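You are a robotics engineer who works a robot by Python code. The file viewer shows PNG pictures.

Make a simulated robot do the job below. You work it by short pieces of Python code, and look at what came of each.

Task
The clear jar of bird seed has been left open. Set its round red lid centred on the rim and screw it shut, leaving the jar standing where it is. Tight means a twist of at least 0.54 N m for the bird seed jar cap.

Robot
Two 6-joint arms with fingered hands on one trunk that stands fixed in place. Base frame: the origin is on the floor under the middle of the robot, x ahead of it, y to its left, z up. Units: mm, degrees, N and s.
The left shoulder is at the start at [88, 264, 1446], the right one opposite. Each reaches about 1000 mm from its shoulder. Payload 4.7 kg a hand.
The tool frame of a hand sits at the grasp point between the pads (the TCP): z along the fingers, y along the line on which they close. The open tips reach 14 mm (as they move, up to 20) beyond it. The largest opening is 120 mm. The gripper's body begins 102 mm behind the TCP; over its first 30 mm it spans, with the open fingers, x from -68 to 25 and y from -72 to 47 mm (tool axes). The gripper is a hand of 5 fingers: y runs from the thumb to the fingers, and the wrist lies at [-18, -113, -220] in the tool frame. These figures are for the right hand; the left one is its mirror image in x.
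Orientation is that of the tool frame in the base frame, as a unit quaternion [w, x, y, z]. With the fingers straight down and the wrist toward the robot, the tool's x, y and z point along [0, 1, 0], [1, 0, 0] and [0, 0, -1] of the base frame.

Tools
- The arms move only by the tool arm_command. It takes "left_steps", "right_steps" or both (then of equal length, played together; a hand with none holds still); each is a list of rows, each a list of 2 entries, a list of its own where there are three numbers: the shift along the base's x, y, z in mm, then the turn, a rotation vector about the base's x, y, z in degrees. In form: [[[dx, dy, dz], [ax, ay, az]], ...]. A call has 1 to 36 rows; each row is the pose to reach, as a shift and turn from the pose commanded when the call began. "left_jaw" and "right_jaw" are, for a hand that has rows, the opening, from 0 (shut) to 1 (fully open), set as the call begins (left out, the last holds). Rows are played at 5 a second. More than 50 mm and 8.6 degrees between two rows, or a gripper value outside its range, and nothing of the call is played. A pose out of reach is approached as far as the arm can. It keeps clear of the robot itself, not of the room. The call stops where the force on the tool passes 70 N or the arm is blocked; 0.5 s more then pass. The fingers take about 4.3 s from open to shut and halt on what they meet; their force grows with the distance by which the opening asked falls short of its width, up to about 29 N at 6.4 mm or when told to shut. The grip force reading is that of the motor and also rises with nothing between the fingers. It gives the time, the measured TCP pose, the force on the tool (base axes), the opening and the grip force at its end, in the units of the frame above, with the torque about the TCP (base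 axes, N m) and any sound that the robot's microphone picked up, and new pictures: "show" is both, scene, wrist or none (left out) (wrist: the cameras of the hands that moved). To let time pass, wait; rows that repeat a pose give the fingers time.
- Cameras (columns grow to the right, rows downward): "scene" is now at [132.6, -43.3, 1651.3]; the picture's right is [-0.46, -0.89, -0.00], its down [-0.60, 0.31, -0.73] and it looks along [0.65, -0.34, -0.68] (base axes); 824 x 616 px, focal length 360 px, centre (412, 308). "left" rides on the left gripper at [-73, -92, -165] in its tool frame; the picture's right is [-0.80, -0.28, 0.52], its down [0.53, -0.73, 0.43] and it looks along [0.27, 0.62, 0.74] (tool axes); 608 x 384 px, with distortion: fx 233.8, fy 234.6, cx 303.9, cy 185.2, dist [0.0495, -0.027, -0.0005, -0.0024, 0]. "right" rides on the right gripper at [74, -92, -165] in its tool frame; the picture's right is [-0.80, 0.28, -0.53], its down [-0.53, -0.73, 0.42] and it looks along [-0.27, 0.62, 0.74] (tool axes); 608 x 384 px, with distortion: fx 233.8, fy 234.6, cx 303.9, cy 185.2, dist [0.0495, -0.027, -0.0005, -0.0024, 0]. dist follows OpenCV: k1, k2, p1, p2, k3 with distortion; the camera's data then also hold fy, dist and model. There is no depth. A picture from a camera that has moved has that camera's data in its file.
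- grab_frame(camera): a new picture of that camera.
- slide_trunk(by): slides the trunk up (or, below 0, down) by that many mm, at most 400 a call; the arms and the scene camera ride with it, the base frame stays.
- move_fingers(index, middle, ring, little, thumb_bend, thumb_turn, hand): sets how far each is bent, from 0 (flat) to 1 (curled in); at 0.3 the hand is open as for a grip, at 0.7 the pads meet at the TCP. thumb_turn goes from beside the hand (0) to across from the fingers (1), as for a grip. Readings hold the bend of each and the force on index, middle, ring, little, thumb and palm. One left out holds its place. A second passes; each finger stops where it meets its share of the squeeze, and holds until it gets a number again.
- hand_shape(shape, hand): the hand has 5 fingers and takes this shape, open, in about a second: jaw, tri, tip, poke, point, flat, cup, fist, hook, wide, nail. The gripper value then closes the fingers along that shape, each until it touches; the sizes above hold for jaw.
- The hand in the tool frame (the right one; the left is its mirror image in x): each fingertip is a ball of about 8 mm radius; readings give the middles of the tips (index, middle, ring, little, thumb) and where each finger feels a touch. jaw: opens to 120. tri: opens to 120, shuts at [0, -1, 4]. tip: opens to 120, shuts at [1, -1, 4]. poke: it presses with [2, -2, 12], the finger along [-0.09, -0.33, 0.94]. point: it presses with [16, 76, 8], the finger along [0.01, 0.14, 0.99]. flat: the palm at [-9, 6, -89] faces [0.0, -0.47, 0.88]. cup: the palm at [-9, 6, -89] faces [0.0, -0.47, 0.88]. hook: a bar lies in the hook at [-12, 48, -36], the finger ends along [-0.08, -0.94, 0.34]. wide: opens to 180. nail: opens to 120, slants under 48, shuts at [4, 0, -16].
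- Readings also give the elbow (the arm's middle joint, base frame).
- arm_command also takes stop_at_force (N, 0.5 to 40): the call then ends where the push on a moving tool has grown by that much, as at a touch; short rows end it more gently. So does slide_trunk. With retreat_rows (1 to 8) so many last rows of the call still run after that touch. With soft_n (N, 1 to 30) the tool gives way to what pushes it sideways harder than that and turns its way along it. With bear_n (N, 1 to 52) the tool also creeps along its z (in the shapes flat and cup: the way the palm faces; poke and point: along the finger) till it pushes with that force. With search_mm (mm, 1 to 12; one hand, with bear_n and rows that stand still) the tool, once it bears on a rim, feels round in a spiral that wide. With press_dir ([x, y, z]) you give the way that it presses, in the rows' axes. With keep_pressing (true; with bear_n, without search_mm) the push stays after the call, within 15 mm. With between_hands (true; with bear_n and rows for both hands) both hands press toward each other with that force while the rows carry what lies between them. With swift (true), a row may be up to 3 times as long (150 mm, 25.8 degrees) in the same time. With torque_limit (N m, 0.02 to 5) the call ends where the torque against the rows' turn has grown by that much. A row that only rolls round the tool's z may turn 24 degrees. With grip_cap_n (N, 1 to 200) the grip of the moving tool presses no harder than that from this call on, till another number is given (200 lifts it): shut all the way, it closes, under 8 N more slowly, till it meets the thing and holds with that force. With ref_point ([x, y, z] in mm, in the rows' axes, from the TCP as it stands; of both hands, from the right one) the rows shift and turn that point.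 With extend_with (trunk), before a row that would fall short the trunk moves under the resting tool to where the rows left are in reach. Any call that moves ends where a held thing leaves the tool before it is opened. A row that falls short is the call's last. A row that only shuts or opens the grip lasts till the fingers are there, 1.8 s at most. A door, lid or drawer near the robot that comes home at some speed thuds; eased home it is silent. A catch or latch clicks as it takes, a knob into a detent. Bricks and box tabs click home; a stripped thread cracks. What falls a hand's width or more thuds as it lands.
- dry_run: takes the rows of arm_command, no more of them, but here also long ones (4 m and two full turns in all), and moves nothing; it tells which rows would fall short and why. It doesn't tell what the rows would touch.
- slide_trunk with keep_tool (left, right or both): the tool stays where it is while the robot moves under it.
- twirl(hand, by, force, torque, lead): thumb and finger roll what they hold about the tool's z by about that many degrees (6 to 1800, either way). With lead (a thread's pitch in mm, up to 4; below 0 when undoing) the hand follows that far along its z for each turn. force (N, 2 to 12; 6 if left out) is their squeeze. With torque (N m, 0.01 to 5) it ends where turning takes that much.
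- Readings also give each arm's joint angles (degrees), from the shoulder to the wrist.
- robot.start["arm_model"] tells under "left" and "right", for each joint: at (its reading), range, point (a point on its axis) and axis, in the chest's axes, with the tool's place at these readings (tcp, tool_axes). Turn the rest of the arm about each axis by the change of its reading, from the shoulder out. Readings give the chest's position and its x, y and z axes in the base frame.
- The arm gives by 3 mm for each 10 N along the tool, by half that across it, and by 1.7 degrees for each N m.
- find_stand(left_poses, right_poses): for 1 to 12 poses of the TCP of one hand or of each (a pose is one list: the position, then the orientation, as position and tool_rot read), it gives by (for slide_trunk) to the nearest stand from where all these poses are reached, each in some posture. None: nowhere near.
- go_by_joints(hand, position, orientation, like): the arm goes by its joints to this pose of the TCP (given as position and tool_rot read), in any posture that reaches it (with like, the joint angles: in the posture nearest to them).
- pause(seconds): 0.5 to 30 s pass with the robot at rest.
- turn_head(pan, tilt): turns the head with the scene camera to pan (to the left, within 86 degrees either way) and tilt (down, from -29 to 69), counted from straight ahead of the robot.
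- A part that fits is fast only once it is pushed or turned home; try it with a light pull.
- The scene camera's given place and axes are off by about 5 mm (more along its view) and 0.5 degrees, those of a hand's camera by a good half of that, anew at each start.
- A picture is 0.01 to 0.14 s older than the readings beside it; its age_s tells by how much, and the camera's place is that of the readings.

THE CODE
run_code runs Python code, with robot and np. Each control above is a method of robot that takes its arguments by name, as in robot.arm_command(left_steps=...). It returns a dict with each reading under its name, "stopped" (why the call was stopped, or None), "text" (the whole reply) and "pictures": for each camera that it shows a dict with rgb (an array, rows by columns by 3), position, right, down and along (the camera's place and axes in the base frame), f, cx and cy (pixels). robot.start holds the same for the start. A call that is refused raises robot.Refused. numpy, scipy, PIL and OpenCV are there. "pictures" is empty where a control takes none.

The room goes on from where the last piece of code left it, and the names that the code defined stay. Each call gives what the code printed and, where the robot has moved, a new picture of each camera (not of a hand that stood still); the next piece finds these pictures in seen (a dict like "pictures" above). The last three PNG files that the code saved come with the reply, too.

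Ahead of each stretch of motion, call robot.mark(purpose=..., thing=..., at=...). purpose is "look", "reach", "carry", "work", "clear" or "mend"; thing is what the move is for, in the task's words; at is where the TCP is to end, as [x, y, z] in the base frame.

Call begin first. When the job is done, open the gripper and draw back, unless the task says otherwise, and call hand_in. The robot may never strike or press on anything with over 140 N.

Request:
begin()

```text
The code runs in /workdir/runs/start0.
time: 0.0
left_position: [714.4, 65.3, 1245.6]
left_tool_rot: [-0.001, 0.707, 0.707, 0.0]
left_ft_force: [-0.3, -0.1, -0.6]
left_wrist_torque: [0.01, 0.0, -0.02]
left_width: 119.6
left_grasp_force: 0.0
left_shape: jaw
left_bend: [0.3, 0.3, 0.3, 0.3, 0.3, 0.97]
left_finger forces: [0.0, 0.0, 0.0, 0.0, 0.0, 0.1]
left_fingertips: [[-6.9, 67.6, 4.2], [12.6, 67.7, 4.7], [32.5, 68.8, 0.2], [50.2, 66.6, -21.9], [0.0, -68.6, 3.6]]
left_joint angles: [53.7, -6.9, 0.0, 100.4, -10.6, -115.0, 12.4]
left_elbow: [419.8, 158.5, 1197.0]
right_position: [517.6, -486.3, 1272.9]
right_tool_rot: [-0.002, 0.705, 0.709, 0.0]
right_ft_force: [0.1, 0.1, 0.2]
right_wrist_torque: [0.02, 0.03, 0.02]
right_width: 119.6
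right_grasp_force: 0.0
right_shape: jaw
right_bend: [0.3, 0.3, 0.3, 0.3, 0.3, 0.97]
right_finger forces: [0.1, 0.0, 0.0, 0.1, 0.0, 0.1]
right_fingertips: [[6.4, 68.6, 5.0], [-13.4, 67.7, 5.3], [-32.4, 69.1, -0.4], [-51.2, 66.8, -22.7], [0.1, -68.7, 3.2]]
right_joint angles: [13.3, 87.2, 0.0, 127.2, 70.9, -73.7, 43.0]
right_elbow: [140.2, -690.4, 1430.4]
trunk travel left (down, up): [-914.0, 26.0]
chest position: [5.9, -3.6, 1438.2]
chest axes: [[1.0, 0.0004, -0.0039], [-0.0004, 1.0, 0.0024], [0.0039, -0.0024, 1.0]]
head pan, tilt: [-27.4, 42.6]
at 0 s; pictures: scene, right, left
```

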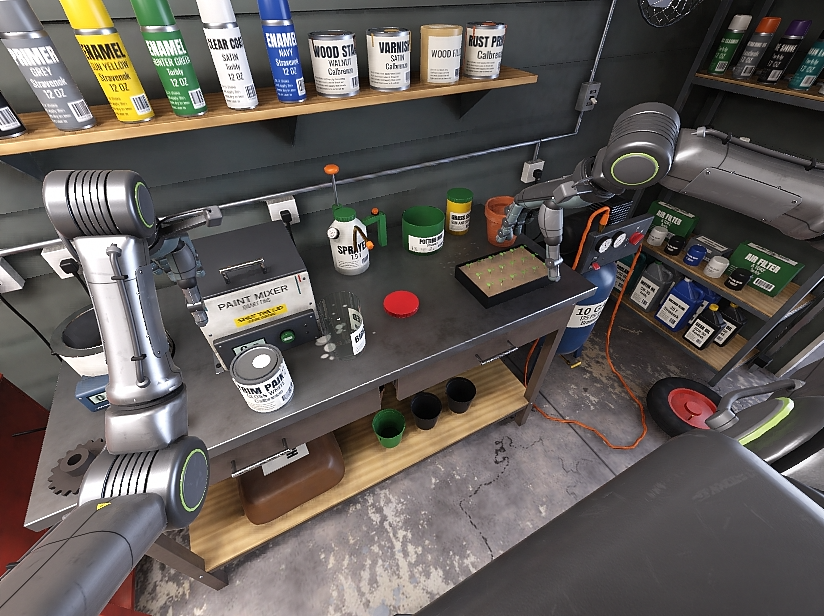

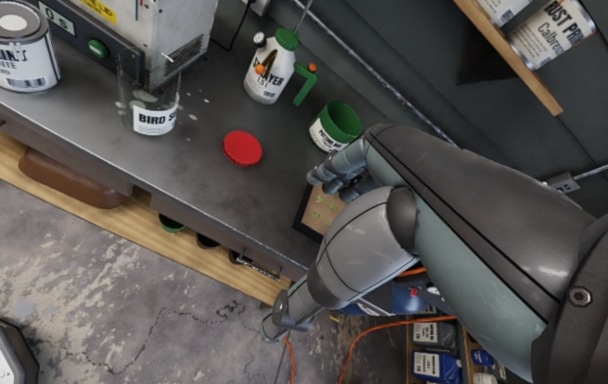

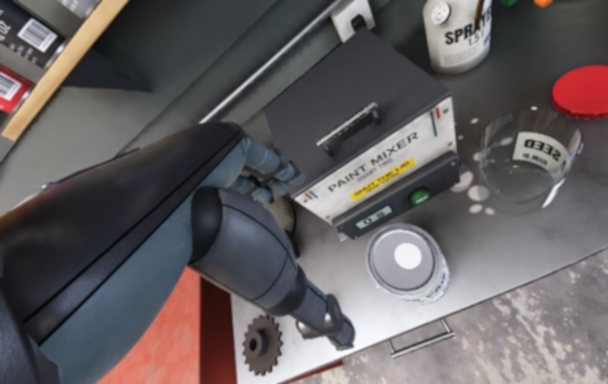

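```python
import numpy as np, cv2
from PIL import Image
S=robot.start
print(S.keys())
for k,p in S['pictures'].items():
    print(k,{a:(b if a!='rgb' else b.shape) for a,b in p.items()})
print(S['arm_model'])
def crop(p,box,scale,name):
    im=Image.fromarray(p['rgb']).crop(box)
    im=im.resize((im.width*scale,im.height*scale),Image.BICUBIC)
    im.save(name)
P0=S['pictures']
crop(P0['scene'],(290,260,450,380),7,'a.png')
crop(P0['right'],(100,30,280,180),6,'b.png')
crop(P0['left'],(450,50,608,230),6,'c.png')
```

```text
dict_keys(['stopped', 'text', 'time', 'left_position', 'left_tool_rot', 'left_ft_force', 'left_wrist_torque', 'left_width', 'left_grasp_force', 'left_shape', 'left_bend', 'left_finger forces', 'left_fingertips', 'left_joint angles', 'left_elbow', 'right_position', 'right_tool_rot', 'right_ft_force', 'right_wrist_torque', 'right_width', 'right_grasp_force', 'right_shape', 'right_bend', 'right_finger forces', 'right_fingertips', 'right_joint angles', 'right_elbow', 'trunk travel left (down, up)', 'chest position', 'chest axes', 'head pan, tilt', 'pictures', 'arm_model'])
scene {'position': array([ 132.6,  -43.3, 1651.3]), 'right': array([-4.591e-01, -8.884e-01, -3.000e-04]), 'down': array([-0.6047,  0.3128, -0.7325]), 'along': array([ 0.6508, -0.3361, -0.6808]), 'f': 359.6, 'cx': 412.0, 'cy': 308.0, 'age_s': 0.101, 'rgb': (616, 824, 3)}
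right {'position': array([ 425.8, -412.8, 1437.8]), 'right': array([ 0.281 , -0.8036,  0.5247]), 'down': array([-0.7333, -0.5325, -0.4228]), 'along': array([ 0.619 , -0.2659, -0.739 ]), 'f': 233.8, 'cx': 303.9, 'cy': 185.2, 'fy': 234.6, 'dist': array([ 0.0495, -0.027 , -0.0005, -0.0024,  0.    ]), 'model': 'radial', 'age_s': 0.08, 'rgb': (384, 608, 3)}
left {'position': array([ 622.9,   -7.5, 1410.4]), 'right': array([-0.2808, -0.8031, -0.5255]), 'down': array([-0.7332,  0.5329, -0.4225]), 'along': array([ 0.6193,  0.2667, -0.7384]), 'f': 233.8, 'cx': 303.9, 'cy': 185.2, 'fy': 234.6, 'dist': array([ 0.0495, -0.027 , -0.0005, -0.0024,  0.    ]), 'model': 'radial', 'age_s': 0.095, 'rgb': (384, 608, 3)}
{'left': {'at': [53.71, -6.89, 0.0, 100.36, -10.6, -115.03, 12.38], 'range': [[-66.0, 170.0], [-23.0, 147.0], [0.0, 0.0], [2.0, 144.0], [-164.0, 164.0], [-115.0, 115.0], [-172.0, 172.0]], 'point': [[64.4, 194.7, 0.1], [82.4, 267.6, 8.7], [177.0, 237.9, -72.4], [416.7, 161.0, -236.7], [490.2, 132.3, -161.1], [589.2, 90.0, 32.7], [622.6, 89.9, -11.0]], 'axis': [[0.0011, -0.956, -0.2933], [0.5888, -0.2364, 0.7729], [0.0, 0.0, 0.0], [-0.3287, -0.9437, -0.0382], [-0.4464, 0.1909, -0.8742], [-0.17, -0.9773, -0.1266], [-0.6072, 0.0027, 0.7946]], 'slides': [False, False, False, False, False, False, False], 'tcp': [704.1, 71.4, -186.8], 'tool_axes': [[-0.0004, 1.0, -0.0037], [1.0, 0.0004, 0.0067], [0.0067, -0.0037, -1.0]]}, 'right': {'at': [13.25, 87.16, 0.0, 127.18, 70.94, -73.73, 43.04], 'range': [[-66.0, 170.0], [-23.0, 147.0], [0.0, 0.0], [2.0, 144.0], [-164.0, 164.0], [-115.0, 115.0], [-172.0, 172.0]], 'point': [[64.4, -187.9, 1.0], [69.5, -263.2, 1.8], [79.6, -390.8, -3.1], [134.6, -686.4, -7.3], [231.6, -642.2, 17.0], [392.8, -496.7, 61.4], [426.2, -496.8, 17.7]], 'axis': [[-0.0012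, -0.9546, 0.2978], [-0.9725, -0.0683, -0.2227], [0.0, 0.0, 0.0], [-0.2192, -0.0546, 0.9742], [0.7273, 0.6564, 0.2005], [0.5431, -0.729, 0.4166], [0.6066, -0.0024, -0.795]], 'slides': [False, False, False, False, False, False, False], 'tcp': [507.5, -479.5, -158.2], 'tool_axes': [[-0.0007, 1.0, -0.0035], [1.0, 0.0007, 0.0059], [0.0059, -0.0035, -1.0]]}}
at 0 s; pictures: a.png, b.png, c.png
```

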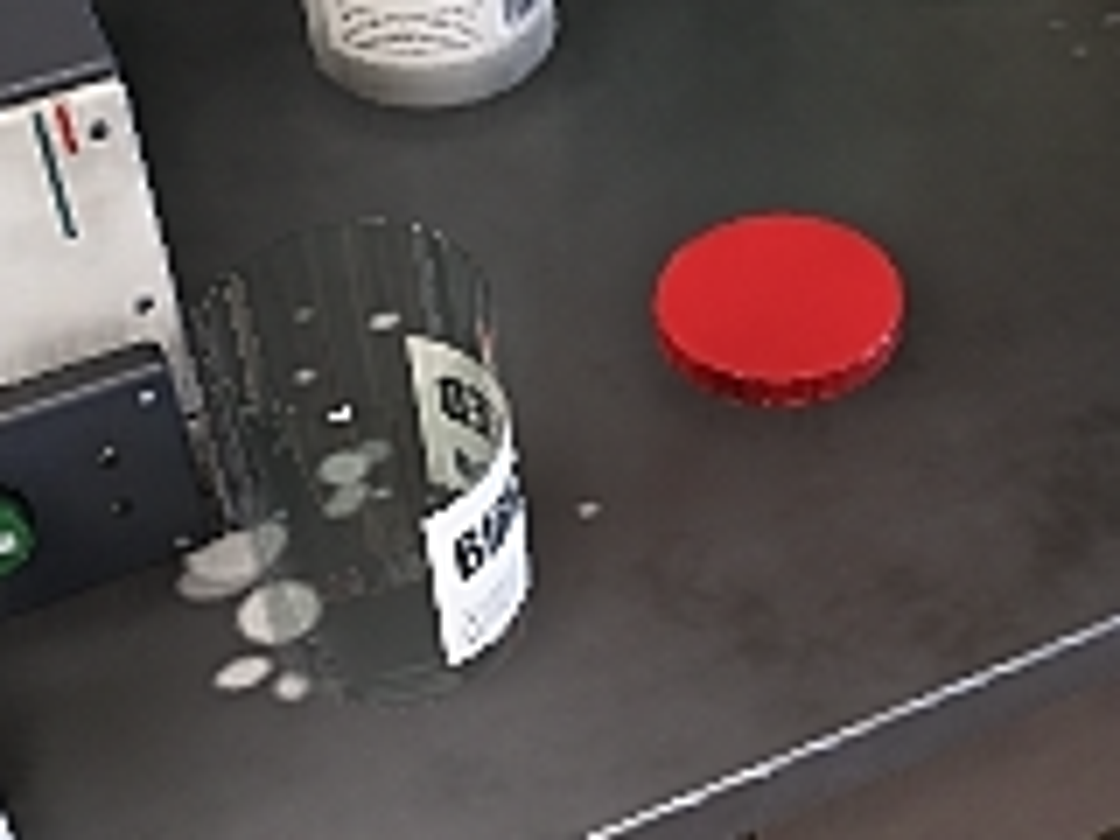

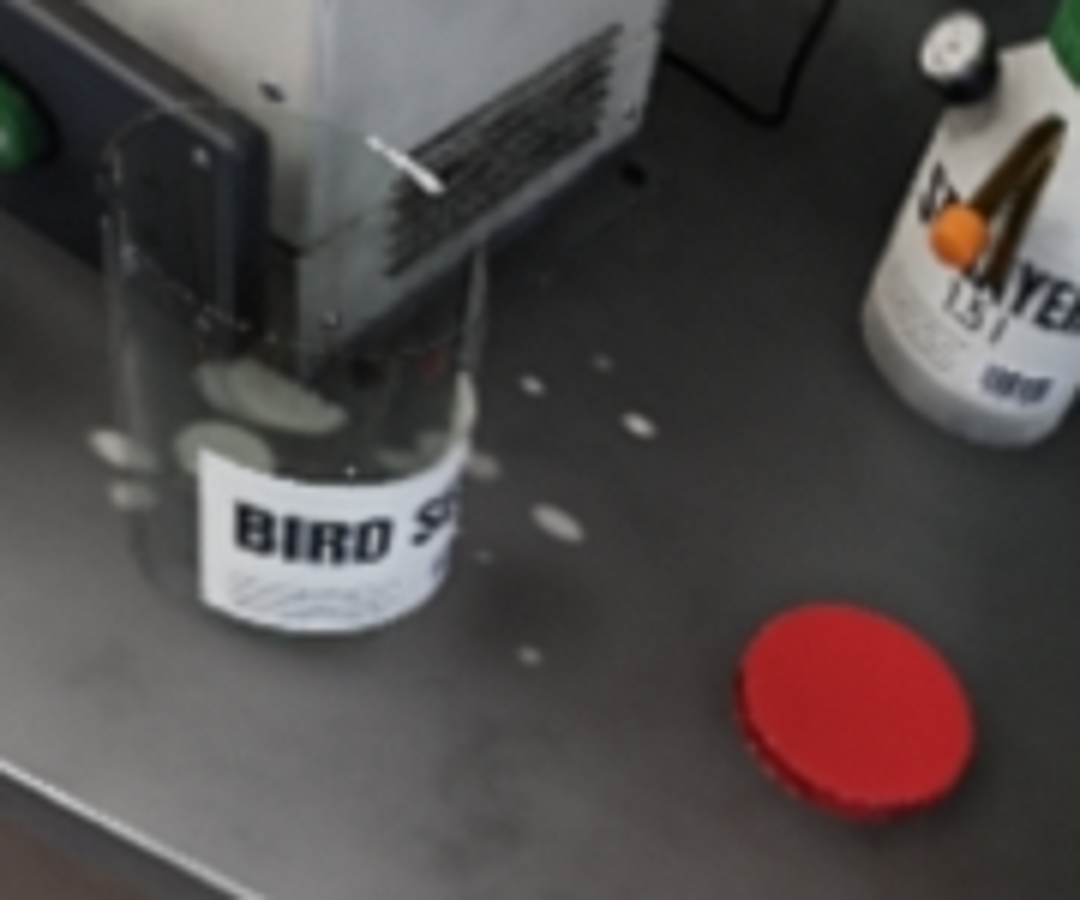

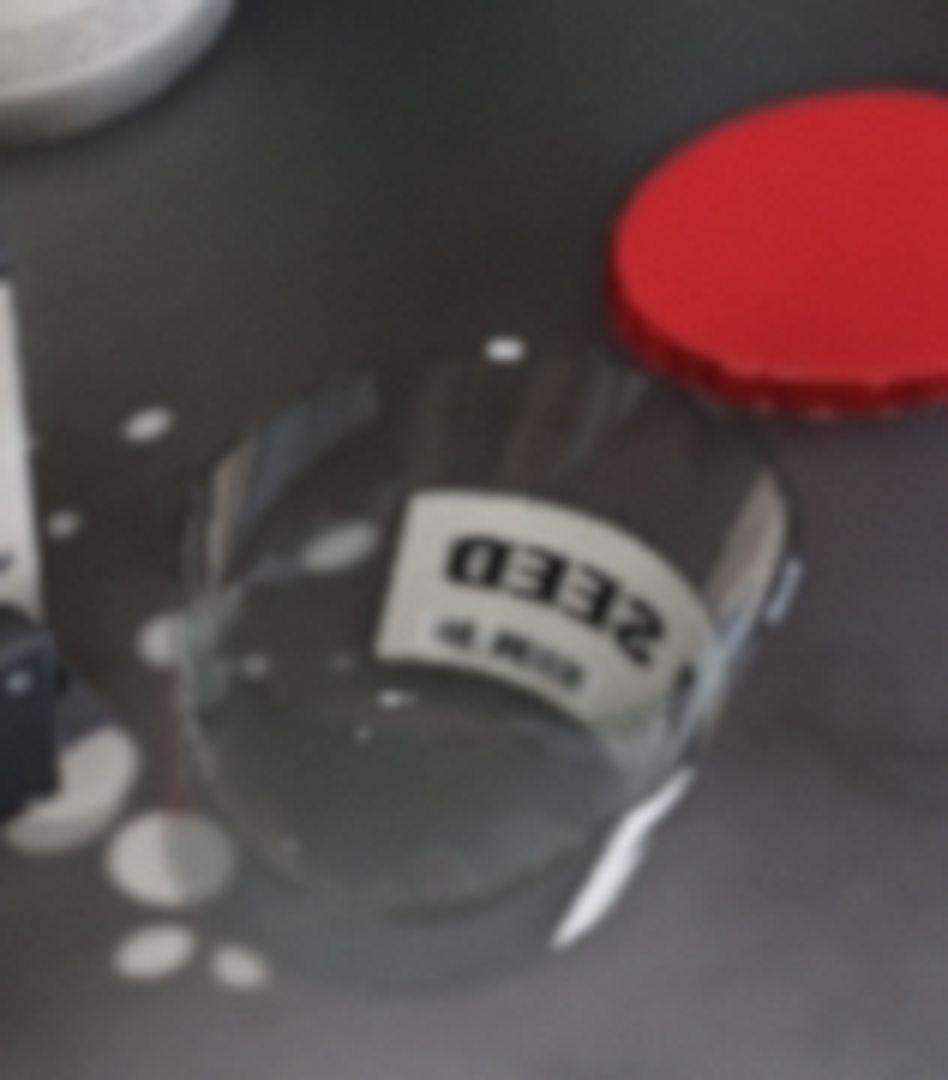

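```python
from scipy.spatial.transform import Rotation as Rot
from scipy.optimize import least_squares
def Kof(p):
    return np.array([[p['f'],0,p['cx']],[0,p.get('fy',p['f']),p['cy']],[0,0,1.]]), np.array(p.get('dist',np.zeros(5)),float)
def Rof(p): return np.array([p['right'],p['down'],p['along']],float)
def proj(p,X):
    X=np.atleast_2d(np.array(X,float)); K,d=Kof(p)
    Xc=(X-p['position'])@Rof(p).T
    uv,_=cv2.projectPoints(Xc,np.zeros(3),np.zeros(3),K,d)
    return uv[:,0]
def ray(p,uv):
    K,d=Kof(p)
    uv=np.array(uv,float).reshape(-1,1,2)
    n=cv2.undistortPointsIter(uv,K,d,None,None,(cv2.TERM_CRITERIA_COUNT|cv2.TERM_CRITERIA_EPS,100,1e-9))[:,0]
    v=np.c_[n,np.ones(len(n))]@Rof(p)
    return v/np.linalg.norm(v,axis=1,keepdims=True)
def onz(p,uv,z):
    r=ray(p,uv); t=(z-p['position'][2])/r[:,2]
    return p['position']+r*t[:,None]
def tri(obs):
    A=np.zeros((3,3));b=np.zeros(3)
    for p,uv in obs:
        r=ray(p,uv)[0];M=np.eye(3)-np.outer(r,r);A+=M;b+=M@p['position']
    X=np.linalg.solve(A,b)
    return X,[np.round(proj(p,X)[0]-np.array(uv),1) for p,uv in obs]
def avg(cam,n=8):
    ps=[robot.grab_frame(camera=cam)['pictures'][cam] for i in range(n)]
    p=dict(ps[-1]); p['f32']=np.mean([q['rgb'].astype(np.float32) for q in ps],0); p['rgb']=np.clip(p['f32']+.5,0,255).astype(np.uint8)
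    return p
A0={c:avg(c) for c in ['scene','left','right']}
def cp(x,y,box,s): return (box[0]+x/s-0.5,box[1]+y/s-0.5)
sb,rb,lb=(290,260),(100,30),(450,50)
s_,r_,l_=A0['scene'],A0['right'],A0['left']
print('spot',tri([(s_,cp(385,321,sb,7)),(r_,cp(638,425,rb,6)),(l_,cp(148,425,lb,6))]))
print('spot',tri([(s_,cp(305,376,sb,7)),(r_,cp(531,385,rb,6)),(l_,cp(62,524,lb,6))]))
print('spot',tri([(s_,cp(279,611,sb,7)),(r_,cp(226,452,rb,6)),(l_,cp(170,858,lb,6))]))
print('spot',tri([(s_,cp(291,686,sb,7)),(r_,cp(131,494,rb,6)),(l_,cp(240,965,lb,6))]))
print('lid',tri([(s_,cp(779,295,sb,7)),(r_,cp(857,705,rb,6))]))
print('label top left',tri([(s_,cp(424,522,sb,7)),(r_,cp(199,447,rb,6))]))
print('label bot left',tri([(s_,cp(449,666,sb,7)),(r_,cp(204,598,rb,6)),(l_,cp(556,947,lb,6))]))
def crop2(p,box,scale,name,lo=0,hi=255,pts=None,g=1):
    a=p.get('f32',p['rgb']).astype(np.float32)[box[1]:box[3],box[0]:box[2]]
    a=cv2.resize(a,None,fx=scale,fy=scale,interpolation=cv2.INTER_CUBIC)
    a=(np.clip((a-lo)/(hi-lo),0,1)**g*255).astype(np.uint8).copy()
    if pts is not None:
        for q,col in pts:
            for u,v in proj(p,q):
                cv2.circle(a,(int(round((u-box[0]+.5)*scale)),int(round((v-box[1]+.5)*scale))),1,col,-1)
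    Image.fromarray(a).save(name)
crop2(s_,(300,275,390,375),10,'a.png',30,140)
crop2(r_,(105,35,195,150),9,'b.png',20,160)
crop2(l_,(465,90,600,230),7,'c.png',30,160)
```

```text
spot (array([ 940.38715851, -237.42089578,  903.31575994]), [array([2.7, 2.2]), array([-0.6, -2.6]), array([-1.8, -1.2])])
spot (array([ 924.11305119, -195.335783  ,  902.3679329 ]), [array([2.7, 2.3]), array([-0.6, -2.7]), array([-1.7, -1.1])])
spot (array([ 802.15652284, -144.39190452,  902.87548071]), [array([2.8, 2.2]), array([-1.5, -2.8]), array([-1.9, -2. ])])
spot (array([ 764.04578588, -137.08275476,  903.06945316]), [array([3. , 2.2]), array([-1.5, -3.1]), array([-1.9, -1.9])])
lid (array([ 868.34873978, -390.40624382,  912.60548732]), [array([1.7, 2.3]), array([ 0.9, -3. ])])
label top left (array([ 736.49482971, -187.28716929,  996.07711057]), [array([1.5, 2.2]), array([ 0.9, -3.3])])
label bot left (array([ 727.2510621 , -189.30552624,  926.50139647]), [array([3., 2.]), array([-2. , -2.9]), array([-2.5, -2.4])])
at 0 s; pictures: a.png, b.png, c.png
```

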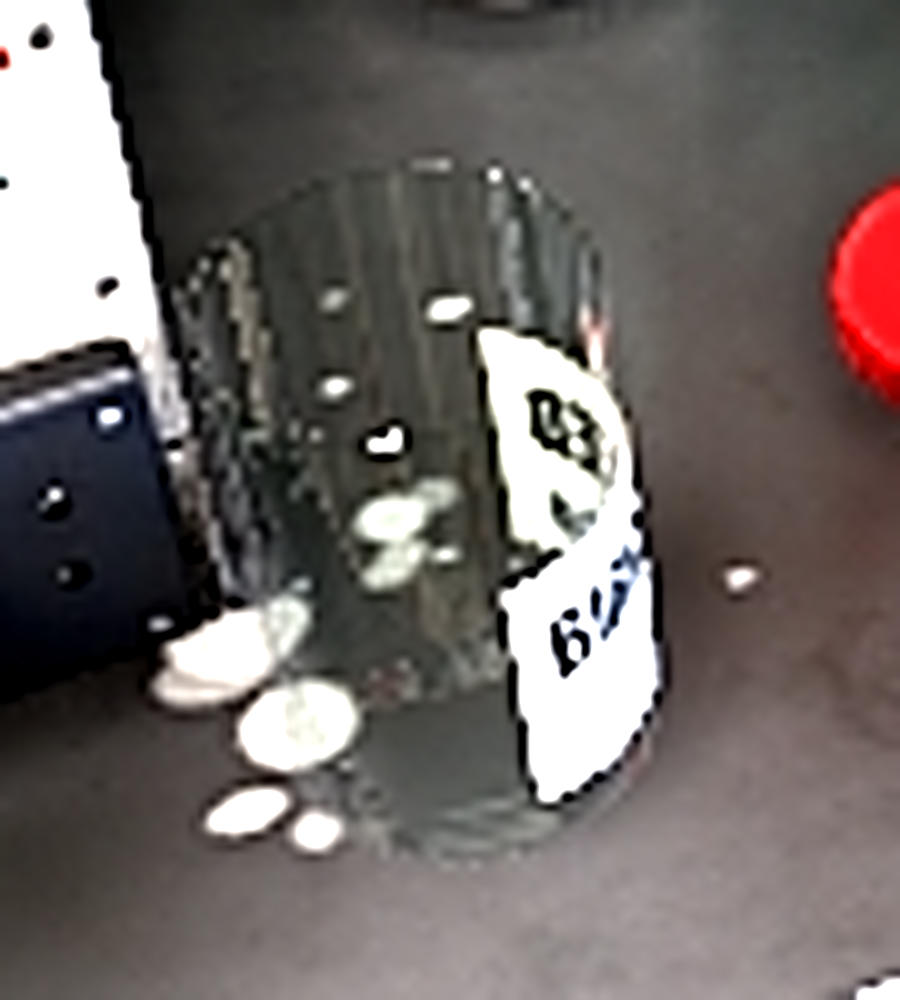

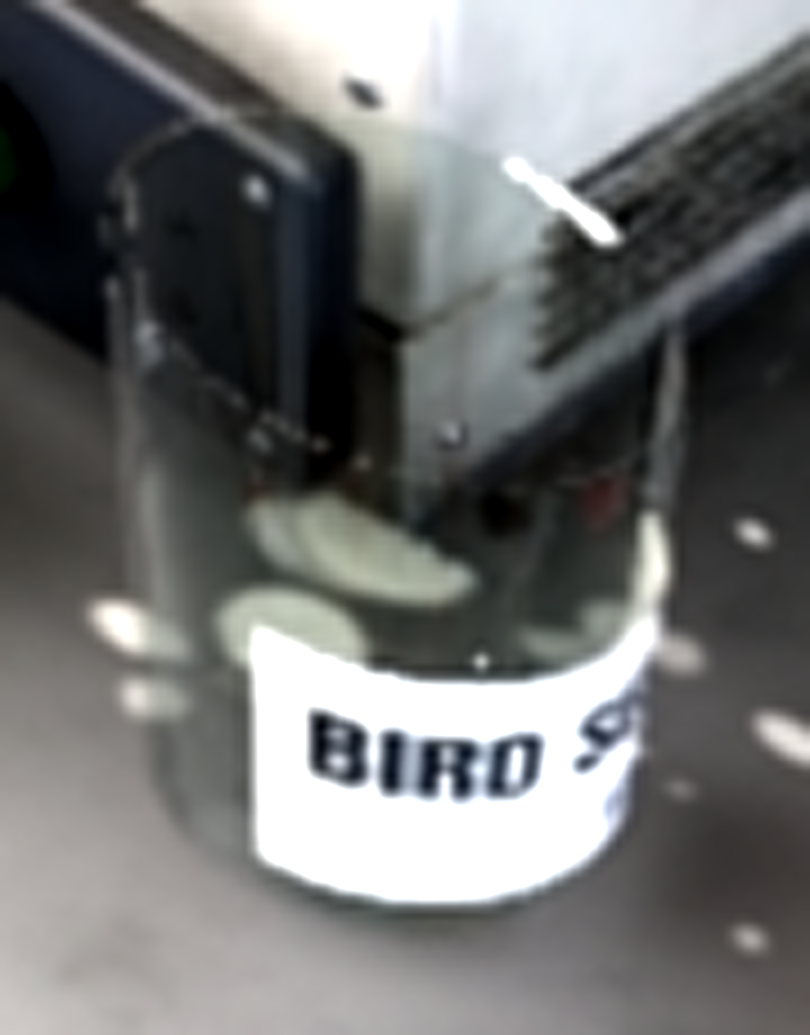

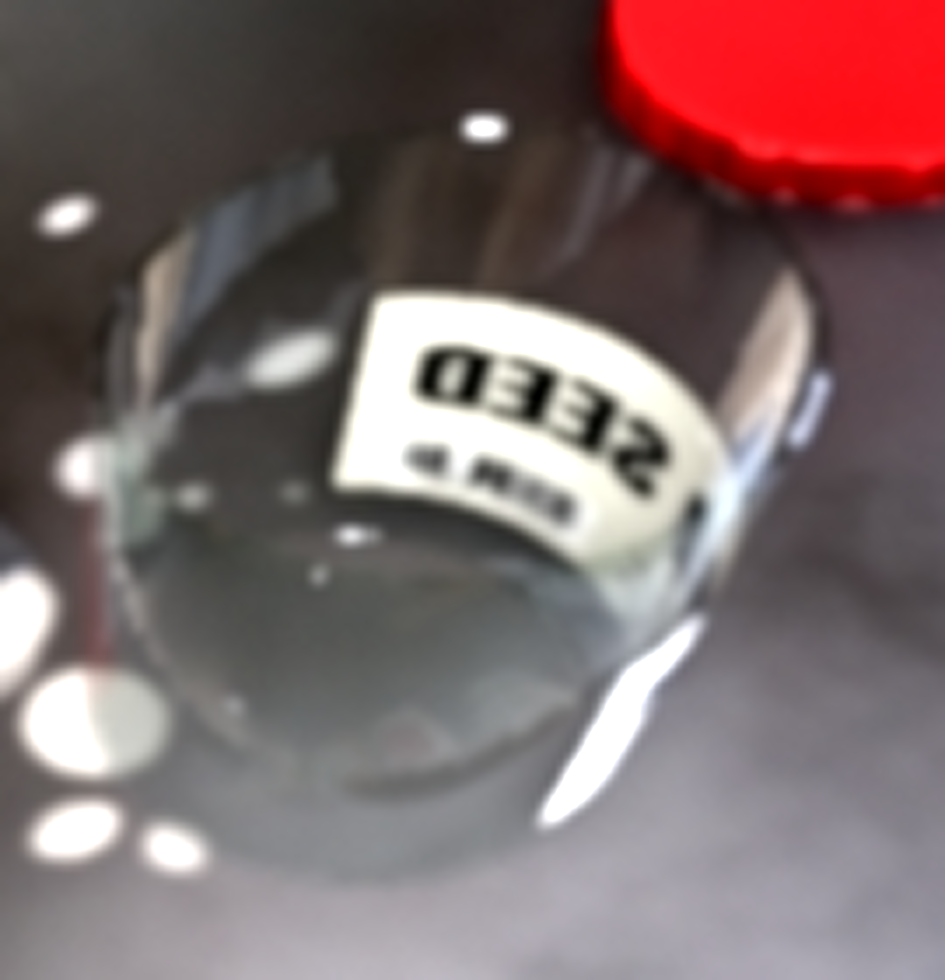

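```python
crop2(s_,(160,150,480,430),4,'a.png')
crop2(r_,(0,0,380,260),4,'b.png')
crop2(l_,(230,0,608,384),3,'c.png')
```

```text
at 0 s; pictures: a.png, b.png, c.png
```

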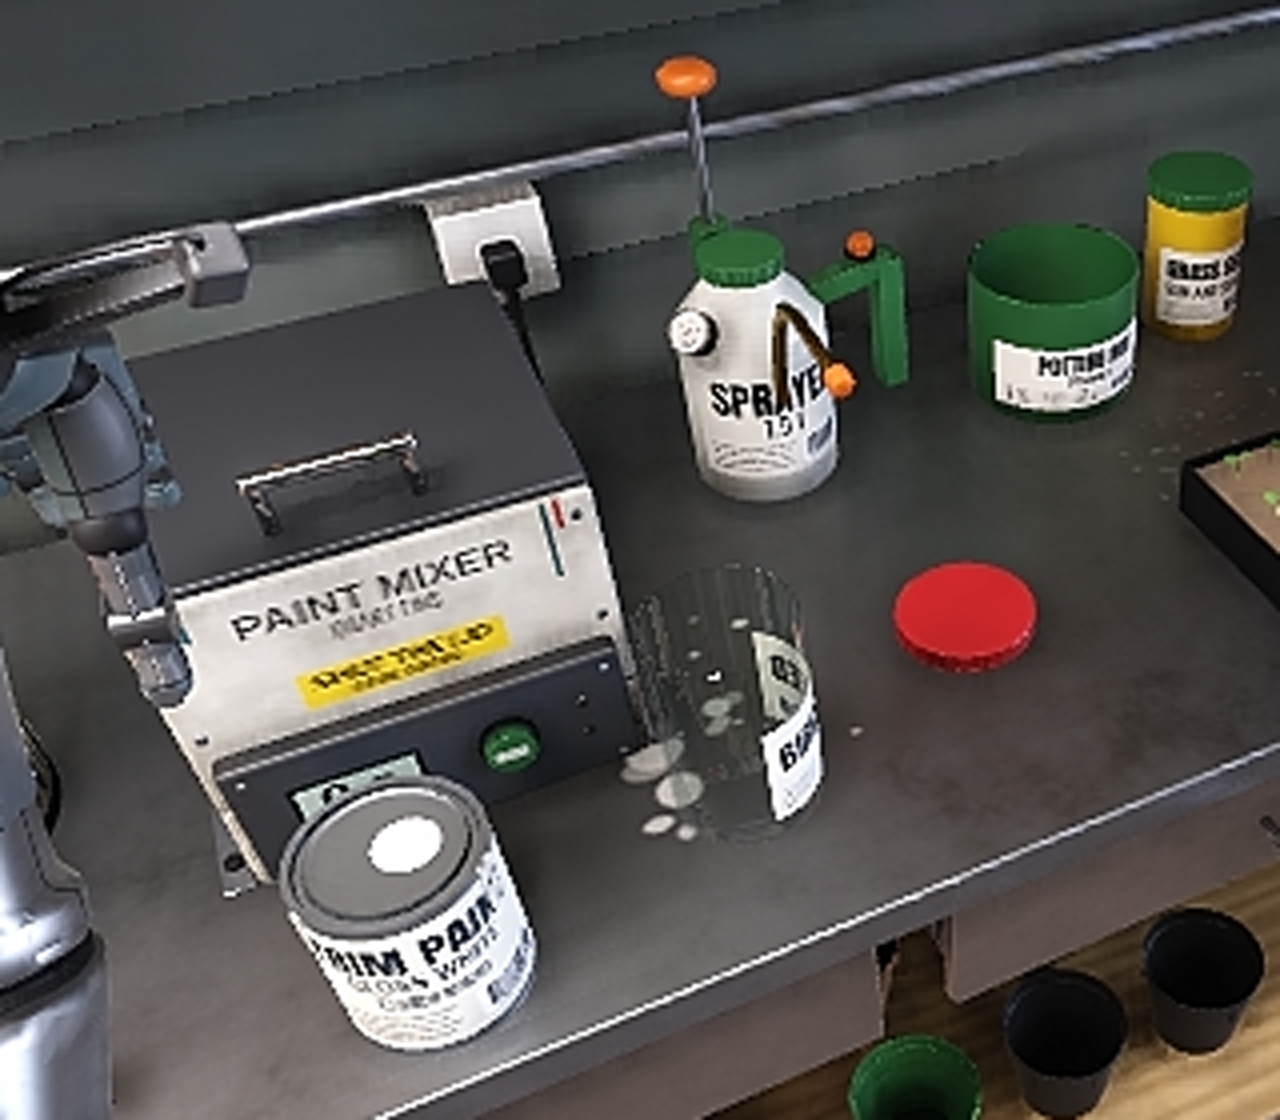

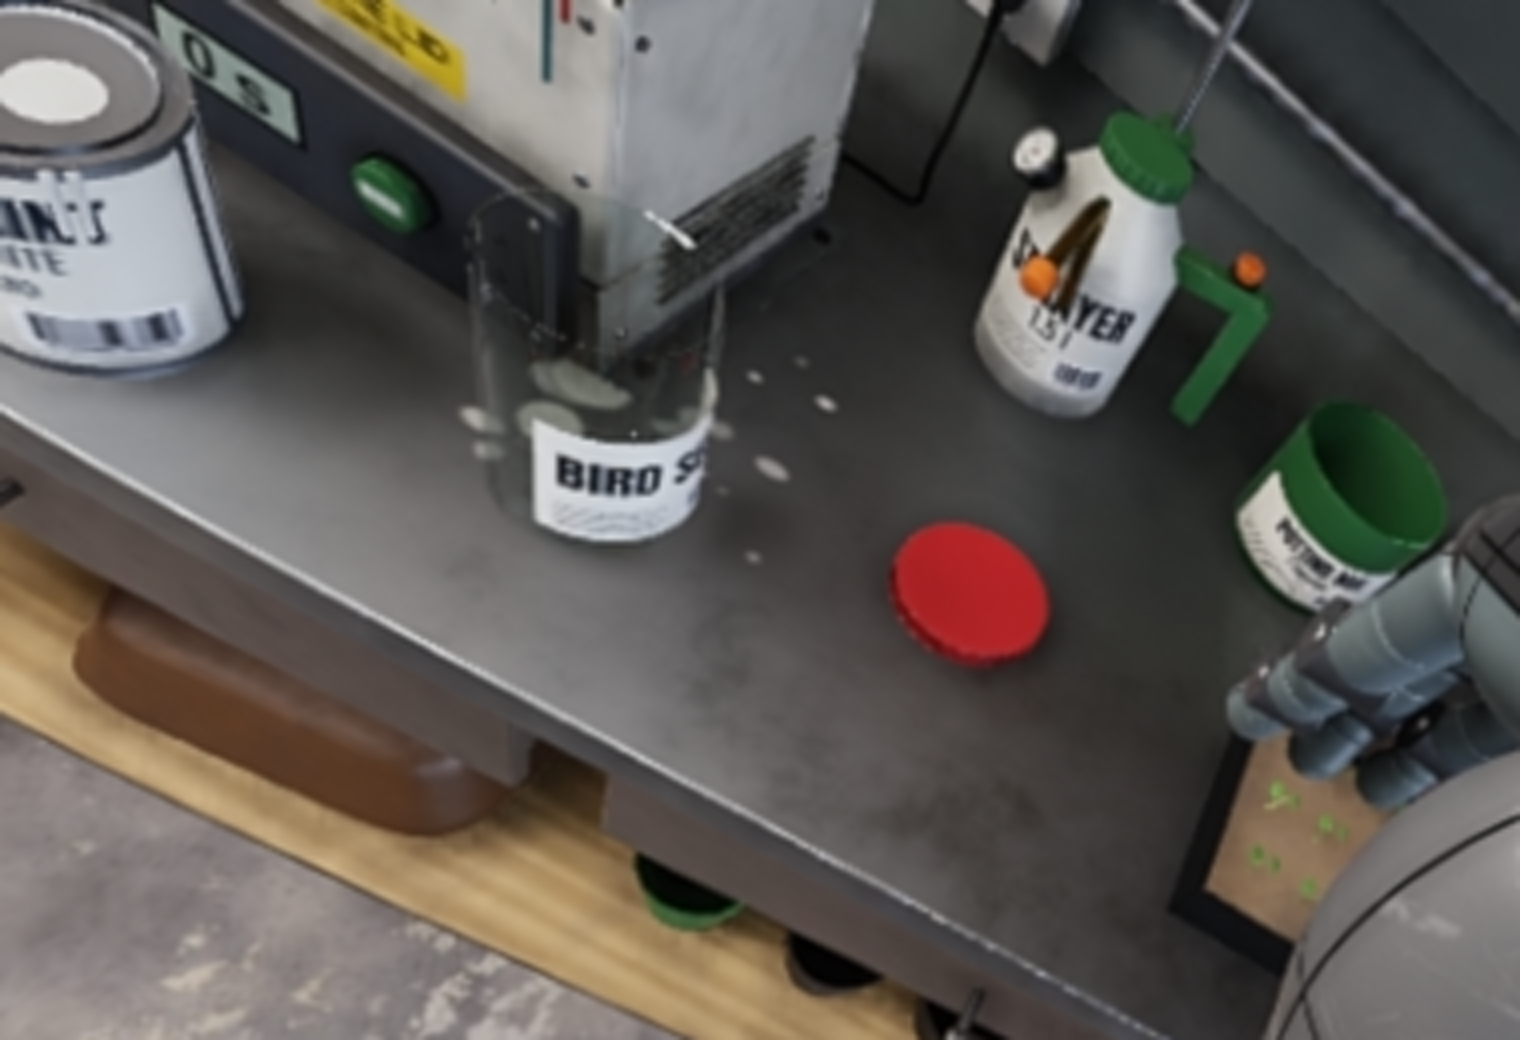

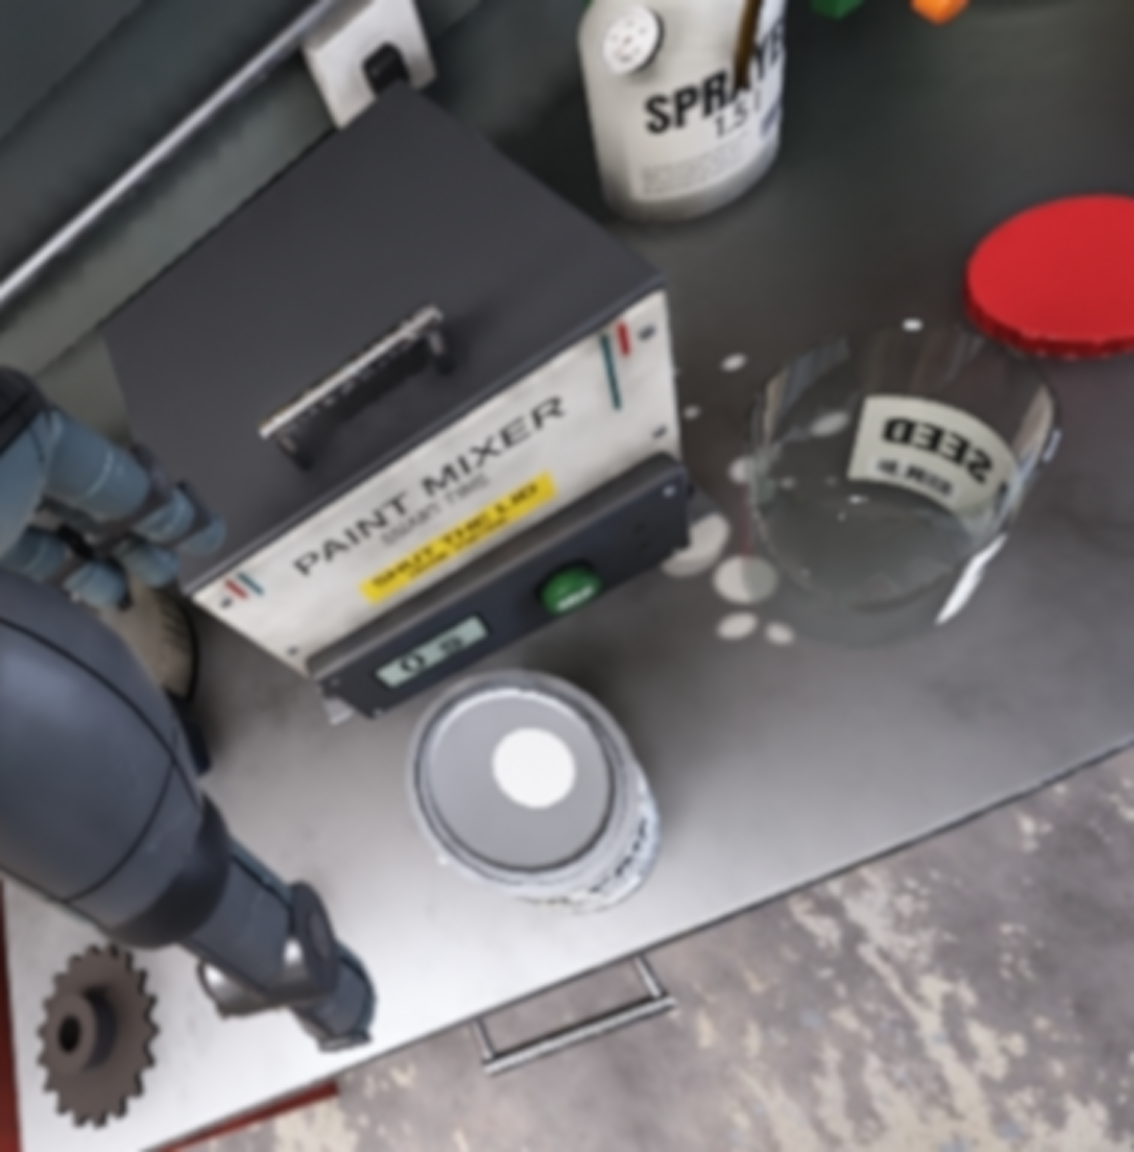

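```python
fs=lambda x,y:cp(x,y,(160,150),4); fr=lambda x,y:cp(x,y,(0,0),4); fl=lambda x,y:cp(x,y,(230,0),3)
views={'s0':(s_,'scene'),'r0':(r_,'right'),'l0':(l_,'left')}
obs={
'sp1':{'s0':cp(385,321,sb,7),'r0':cp(638,425,rb,6),'l0':cp(148,425,lb,6)},
'sp2':{'s0':cp(305,376,sb,7),'r0':cp(531,385,rb,6),'l0':cp(62,524,lb,6)},
'sp3':{'s0':cp(279,611,sb,7),'l0':cp(170,858,lb,6)},
'sp4':{'s0':cp(291,686,sb,7),'r0':cp(131,494,rb,6),'l0':cp(240,965,lb,6)},
'sp5':{'s0':cp(243,673,sb,7),'r0':cp(122,450,rb,6),'l0':cp(155,952,lb,6)},
'sp6':{'s0':cp(588,510,sb,7),'r0':cp(529,656,rb,6)},
'can':{'s0':fs(405,844),'r0':fr(54,91),'l0':fl(534,767)},
'scr1':{'s0':fs(576,515),'r0':fr(586,24),'l0':fl(647,332)},
'scr2':{'s0':fs(603,614),'r0':fr(582,181),'l0':fl(659,432)},
'scr3':{'s0':fs(604,666),'r0':fr(534,224),'l0':fl(670,490)},
'scr4':{'s0':fs(202,741),'l0':fl(293,651)},
'scr5':{'s0':fs(240,786),'l0':fl(336,682)},
'teal':{'s0':fs(561,576),'r0':fr(547,82),'l0':fl(618,409)},
'gauge':{'s0':fs(688,332),'r0':fr(1034,151),'l0':fl(629,40)},
'ball':{'s0':fs(839,380),'r0':fr(1039,276)},
'ball2':{'s0':fs(860,244),'r0':fr(1249,269)},
'lid':{'s0':cp(779,295,sb,7),'r0':cp(857,705,rb,6)},
'yel':{'s0':fs(509,645),'r0':fr(464,101),'l0':fl(555,498)},
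'labb':{'s0':cp(449,666,sb,7),'r0':cp(204,598,rb,6),'l0':cp(556,947,lb,6)},
'labt':{'s0':cp(424,522,sb,7),'r0':cp(199,447,rb,6)},
'labt2':{'s0':cp(405,335,sb,7),'l0':cp(412,492,lb,6)},
}
def corr(p,d):
    # d: rot (deg, camera axes), shift (camera axes)
    R=Rof(p); q=dict(p)
    R2=Rot.from_rotvec(np.radians(d[:3])).as_matrix().T@R
    q['right'],q['down'],q['along']=R2; q['position']=p['position']+d[3:]@R
    return q
cams=['scene','right','left']
def bundle(views,obs,extra=None):
    names=list(obs)
    X0=[tri([(views[v][0],uv) for v,uv in obs[n].items()])[0] for n in names]
    def f(x):
        D={c:x[6*i:6*i+6] for i,c in enumerate(cams)}; zt=x[18]; X=x[19:].reshape(-1,3)
        V={v:corr(p,D[c]) for v,(p,c) in views.items()}
        r=[]
        for n,Xi in zip(names,X):
            for v,uv in obs[n].items(): r+=list((proj(V[v],Xi)[0]-uv)/0.4)
            if n.startswith('sp'): r.append((Xi[2]-zt)/0.3)
        r+=list(D['scene']/[.4,.4,.4,4,4,6])+list(D['right']/[.25,.25,.25,2,2,2.5])+list(D['left']/[.25,.25,.25,2,2,2.5])
        if extra: r+=extra(zt)
        return np.array(r)
    s=least_squares(f,np.r_[np.zeros(18),903,np.ravel(X0)],loss='soft_l1',f_scale=2)
    x=s.x; D={c:x[6*i:6*i+6] for i,c in enumerate(cams)}
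    X=dict(zip(names,x[19:].reshape(-1,3)))
    V={v:corr(p,D[c]) for v,(p,c) in views.items()}
    for c in D: print(c,D[c].round(2))
    print('table',x[18],'sd',np.sqrt(np.diag(np.linalg.inv(s.jac.T@s.jac)))[18:22].round(1))
    for n in names: print(n,X[n].round(1),{v:(proj(V[v],X[n])[0]-uv).round(1).tolist() for v,uv in obs[n].items()})
    return D,V,X,x[18]
D,V,X,zt=bundle(views,obs)
```

```text
scene [-0.42  0.35 -0.11  2.45  1.16 -0.24]
right [ 0.24 -0.17  0.05 -0.31 -0.54 -3.68]
left [-0.02 -0.03  0.01  0.81 -0.78  2.88]
table 902.4875211391328 sd [5.4 4.8 2.5 5.4]
sp1 [ 936.8 -236.9  902.5] {'s0': [-0.1, 0.1], 'r0': [0.1, 0.2], 'l0': [-0.1, 0.0]}
sp2 [ 920.  -194.8  902.5] {'s0': [-0.1, 0.0], 'r0': [0.2, 0.1], 'l0': [0.0, 0.1]}
sp3 [ 798.7 -143.8  902.5] {'s0': [-0.1, 0.1], 'l0': [0.1, -0.1]}
sp4 [ 761.2 -136.7  902.5] {'s0': [-0.0, -0.0], 'r0': [0.1, -0.1], 'l0': [0.0, 0.1]}
sp5 [ 775.6 -122.4  902.4] {'s0': [-0.1, 0.0], 'r0': [-0.0, -0.2], 'l0': [0.1, -0.0]}
sp6 [ 793.2 -271.7  902.5] {'s0': [-0.0, -0.0], 'r0': [0.0, 0.0]}
can [ 724.3   17.7 1019.7] {'s0': [0.3, 0.2], 'r0': [-0.1, -0.1], 'l0': [-0.1, -0.1]}
scr1 [ 842.1 -128.5 1115.6] {'s0': [0.0, -0.2], 'r0': [0.1, -0.0], 'l0': [0.0, 0.2]}
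scr2 [ 842.6 -128.7 1034.6] {'s0': [-0.2, 0.0], 'r0': [0.0, 0.0], 'l0': [0.1, -0.0]}
scr3 [ 822.3 -119.2 1010.4] {'s0': [-0.1, 0.1], 'r0': [0.1, -0.1], 'l0': [0.1, 0.1]}
scr4 [ 843.7  106.6 1032.8] {'s0': [-0.0, -0.0], 'l0': [0.0, -0.0]}
scr5 [ 822.4   95.8 1009.5] {'s0': [0.2, -0.0], 'l0': [-0.2, 0.1]}
teal [ 842.7 -110.7 1074.1] {'s0': [-0.1, -0.2], 'r0': [0.0, 0.1], 'l0': [0.0, 0.1]}
gauge [1074.7 -268.6 1073.9] {'s0': [0.3, -0.1], 'r0': [-0.0, -0.1], 'l0': [-0.1, 0.0]}
ball [ 924.  -329.5 1101.8] {'s0': [-0.0, -0.1], 'r0': [-0.1, 0.1]}
ball2 [1117.7 -427.  1086.8] {'s0': [0.0, 0.1], 'r0': [0.1, -0.1]}
lid [ 853.4 -388.3  921.6] {'s0': [0.2, 0.3], 'r0': [0.1, -0.3]}
yel [ 842.6  -69.4 1032.4] {'s0': [-0.1, 0.3], 'r0': [-0.2, 0.1], 'l0': [0.0, -0.5]}
labb [ 724.9 -189.   924.7] {'s0': [0.1, -0.1], 'r0': [-0.2, 0.2], 'l0': [-0.1, -0.2]}
labt [ 725.2 -188.3 1003.1] {'s0': [-0.1, -0.1], 'r0': [-0.0, 0.1]}
labt2 [ 816.1 -215.3 1005.2] {'s0': [0.1, -0.2], 'l0': [-0.0, 0.1]}
at 0 s; pictures: none, as the robot has not moved
```

```python
def circ(c,r,z,n=120):
    t=np.linspace(0,2*np.pi,n,endpoint=False)
    return np.c_[c[0]+r*np.cos(t),c[1]+r*np.sin(t),np.full(n,z)]
def fitcirc(data,x0):
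    def f(x):
        r=[]
        for p,uv in data:
            Q=onz(p,uv,x[2]); r+=list(np.hypot(Q[:,0]-x[0],Q[:,1]-x[1])-x[3])
        return np.array(r)
    s=least_squares(f,x0); return s.x.round(1),s.fun.round(1)
print('lid',fitcirc([(V['s0'],[cp(*q,sb,7) for q in [(779,213),(654,295),(904,295),(779,376),(690,238),(868,238),(690,352),(868,352)]]),
 (V['r0'],[cp(*q,rb,6) for q in [(830,603),(741,675),(973,730),(885,806),(780,765),(935,648)]]),
 (V['l0'],[cp(*q,lb,6) for q in [(880,90),(615,255),(830,380),(700,142),(700,353),(940,369)]])],[853,-388,921,55]))
g1=lambda x,y:cp(x,y,(300,275),10); g2=lambda x,y:cp(x,y,(105,35),9); g3=lambda x,y:cp(x,y,(465,90),7)
print('rim',fitcirc([(V['s0'],[g1(*q) for q in [(430,163),(495,173),(527,185),(320,182),(230,235),(180,295),(385,442),(595,260)]]),
 (V['r0'],[g2(*q) for q in [(515,167),(615,240),(240,108),(150,140),(110,200),(320,445),(365,465),(235,392),(400,128)]]),
 (V['l0'],[g3(*q) for q in [(484,127),(825,380),(800,437),(400,795),(500,757),(130,610),(100,380),(235,745),(800,262),(150,262)]])],[770,-200,1060,50]))
print('base',onz(V['s0'],[g1(480,865),g1(380,835),g1(600,820)],zt),onz(V['r0'],[g2(180,830),g2(430,925),g2(150,750)],zt),onz(V['l0'],[g3(370,885),g3(250,855),g3(480,855)],zt))
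```

```text
lid (array([ 855.9, -389. ,  921.2,   53.5]), array([-0.1,  0.3,  0.3, -2.5,  0.5, -0.4, -1.6, -0.8,  0. , -0.2,  0.7,
        1.1,  2.7,  1.7, -1.5,  0.7,  0.5, -1.8,  1.2, -0.6]))
rim (array([ 769.8, -178.4, 1060.7,   53.5]), array([  5.8,   6. ,   5.8,   2.3,  -2.5,  -4.4, -12.5,   2. ,   0.3,
         2.6,  -8.4, -11.5, -13.4,  -8.3,  -6.2, -12.3,  -5.1,   4.1,
        -2.9,  -5. ,  25.4,  18.1,   6.8,  -6.8,  21.9,   0.3,  -2.2]))
base [[ 730.1434811  -171.17225077  902.48752114]
 [ 751.66894349 -151.19571924  902.48752114]
 [ 729.81966864 -204.61127512  902.48752114]] [[ 732.299294   -164.57399044  902.48752114]
 [ 745.26718407 -216.59762972  902.48752114]
 [ 747.19070642 -146.40845599  902.48752114]] [[ 733.86040258 -161.88383044  902.48752114]
 [ 751.69348525 -147.69088387  902.48752114]
 [ 729.39779567 -183.19898887  902.48752114]]
at 0 s; pictures: none, as the robot has not moved
```

```python
print('rim',fitcirc([(V['s0'],[g1(*q) for q in [(430,163),(495,173),(527,185),(320,182),(230,235),(180,295),(385,442),(595,260)]]),
 (V['r0'],[g2(*q) for q in [(515,167),(615,240),(240,108),(150,140),(110,200),(320,445),(365,465),(235,392),(400,128)]]),
 (V['l0'],[g3(*q) for q in [(825,380),(800,437),(400,795),(500,757),(130,610),(100,380),(235,745),(800,262),(150,262)]])],[770,-200,1080,50]))
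jc=(773,-190.5);jr=49;jz=1084
pts=[(circ(jc,jr,jz),(255,0,0)),(circ(jc,jr,zt),(0,255,0)),(circ(jc,jr,1004),(0,128,255)),(circ(jc,jr,924.7),(255,255,0))]
crop2(V['s0'],(300,275,390,375),10,'a.png',30,140,pts)
crop2(V['r0'],(105,35,195,150),9,'b.png',20,160,pts)
crop2(V['l0'],(465,90,600,230),7,'c.png',30,160,pts)
```

```text
rim (array([ 769.5, -178. , 1060.8,   53.3]), array([  6.3,   6.6,   6.3,   2.7,  -2.3,  -4.3, -12.6,   2.5,   0.6,
         3.1,  -8.5, -11.8, -13.8,  -8.1,  -5.9, -12.2,  -4.9,  -2.7,
        -4.9,  25.1,  17.9,   6.7,  -6.6,  21.7,   0.7,  -1.8]))
at 0 s; pictures: a.png, b.png, c.png
```

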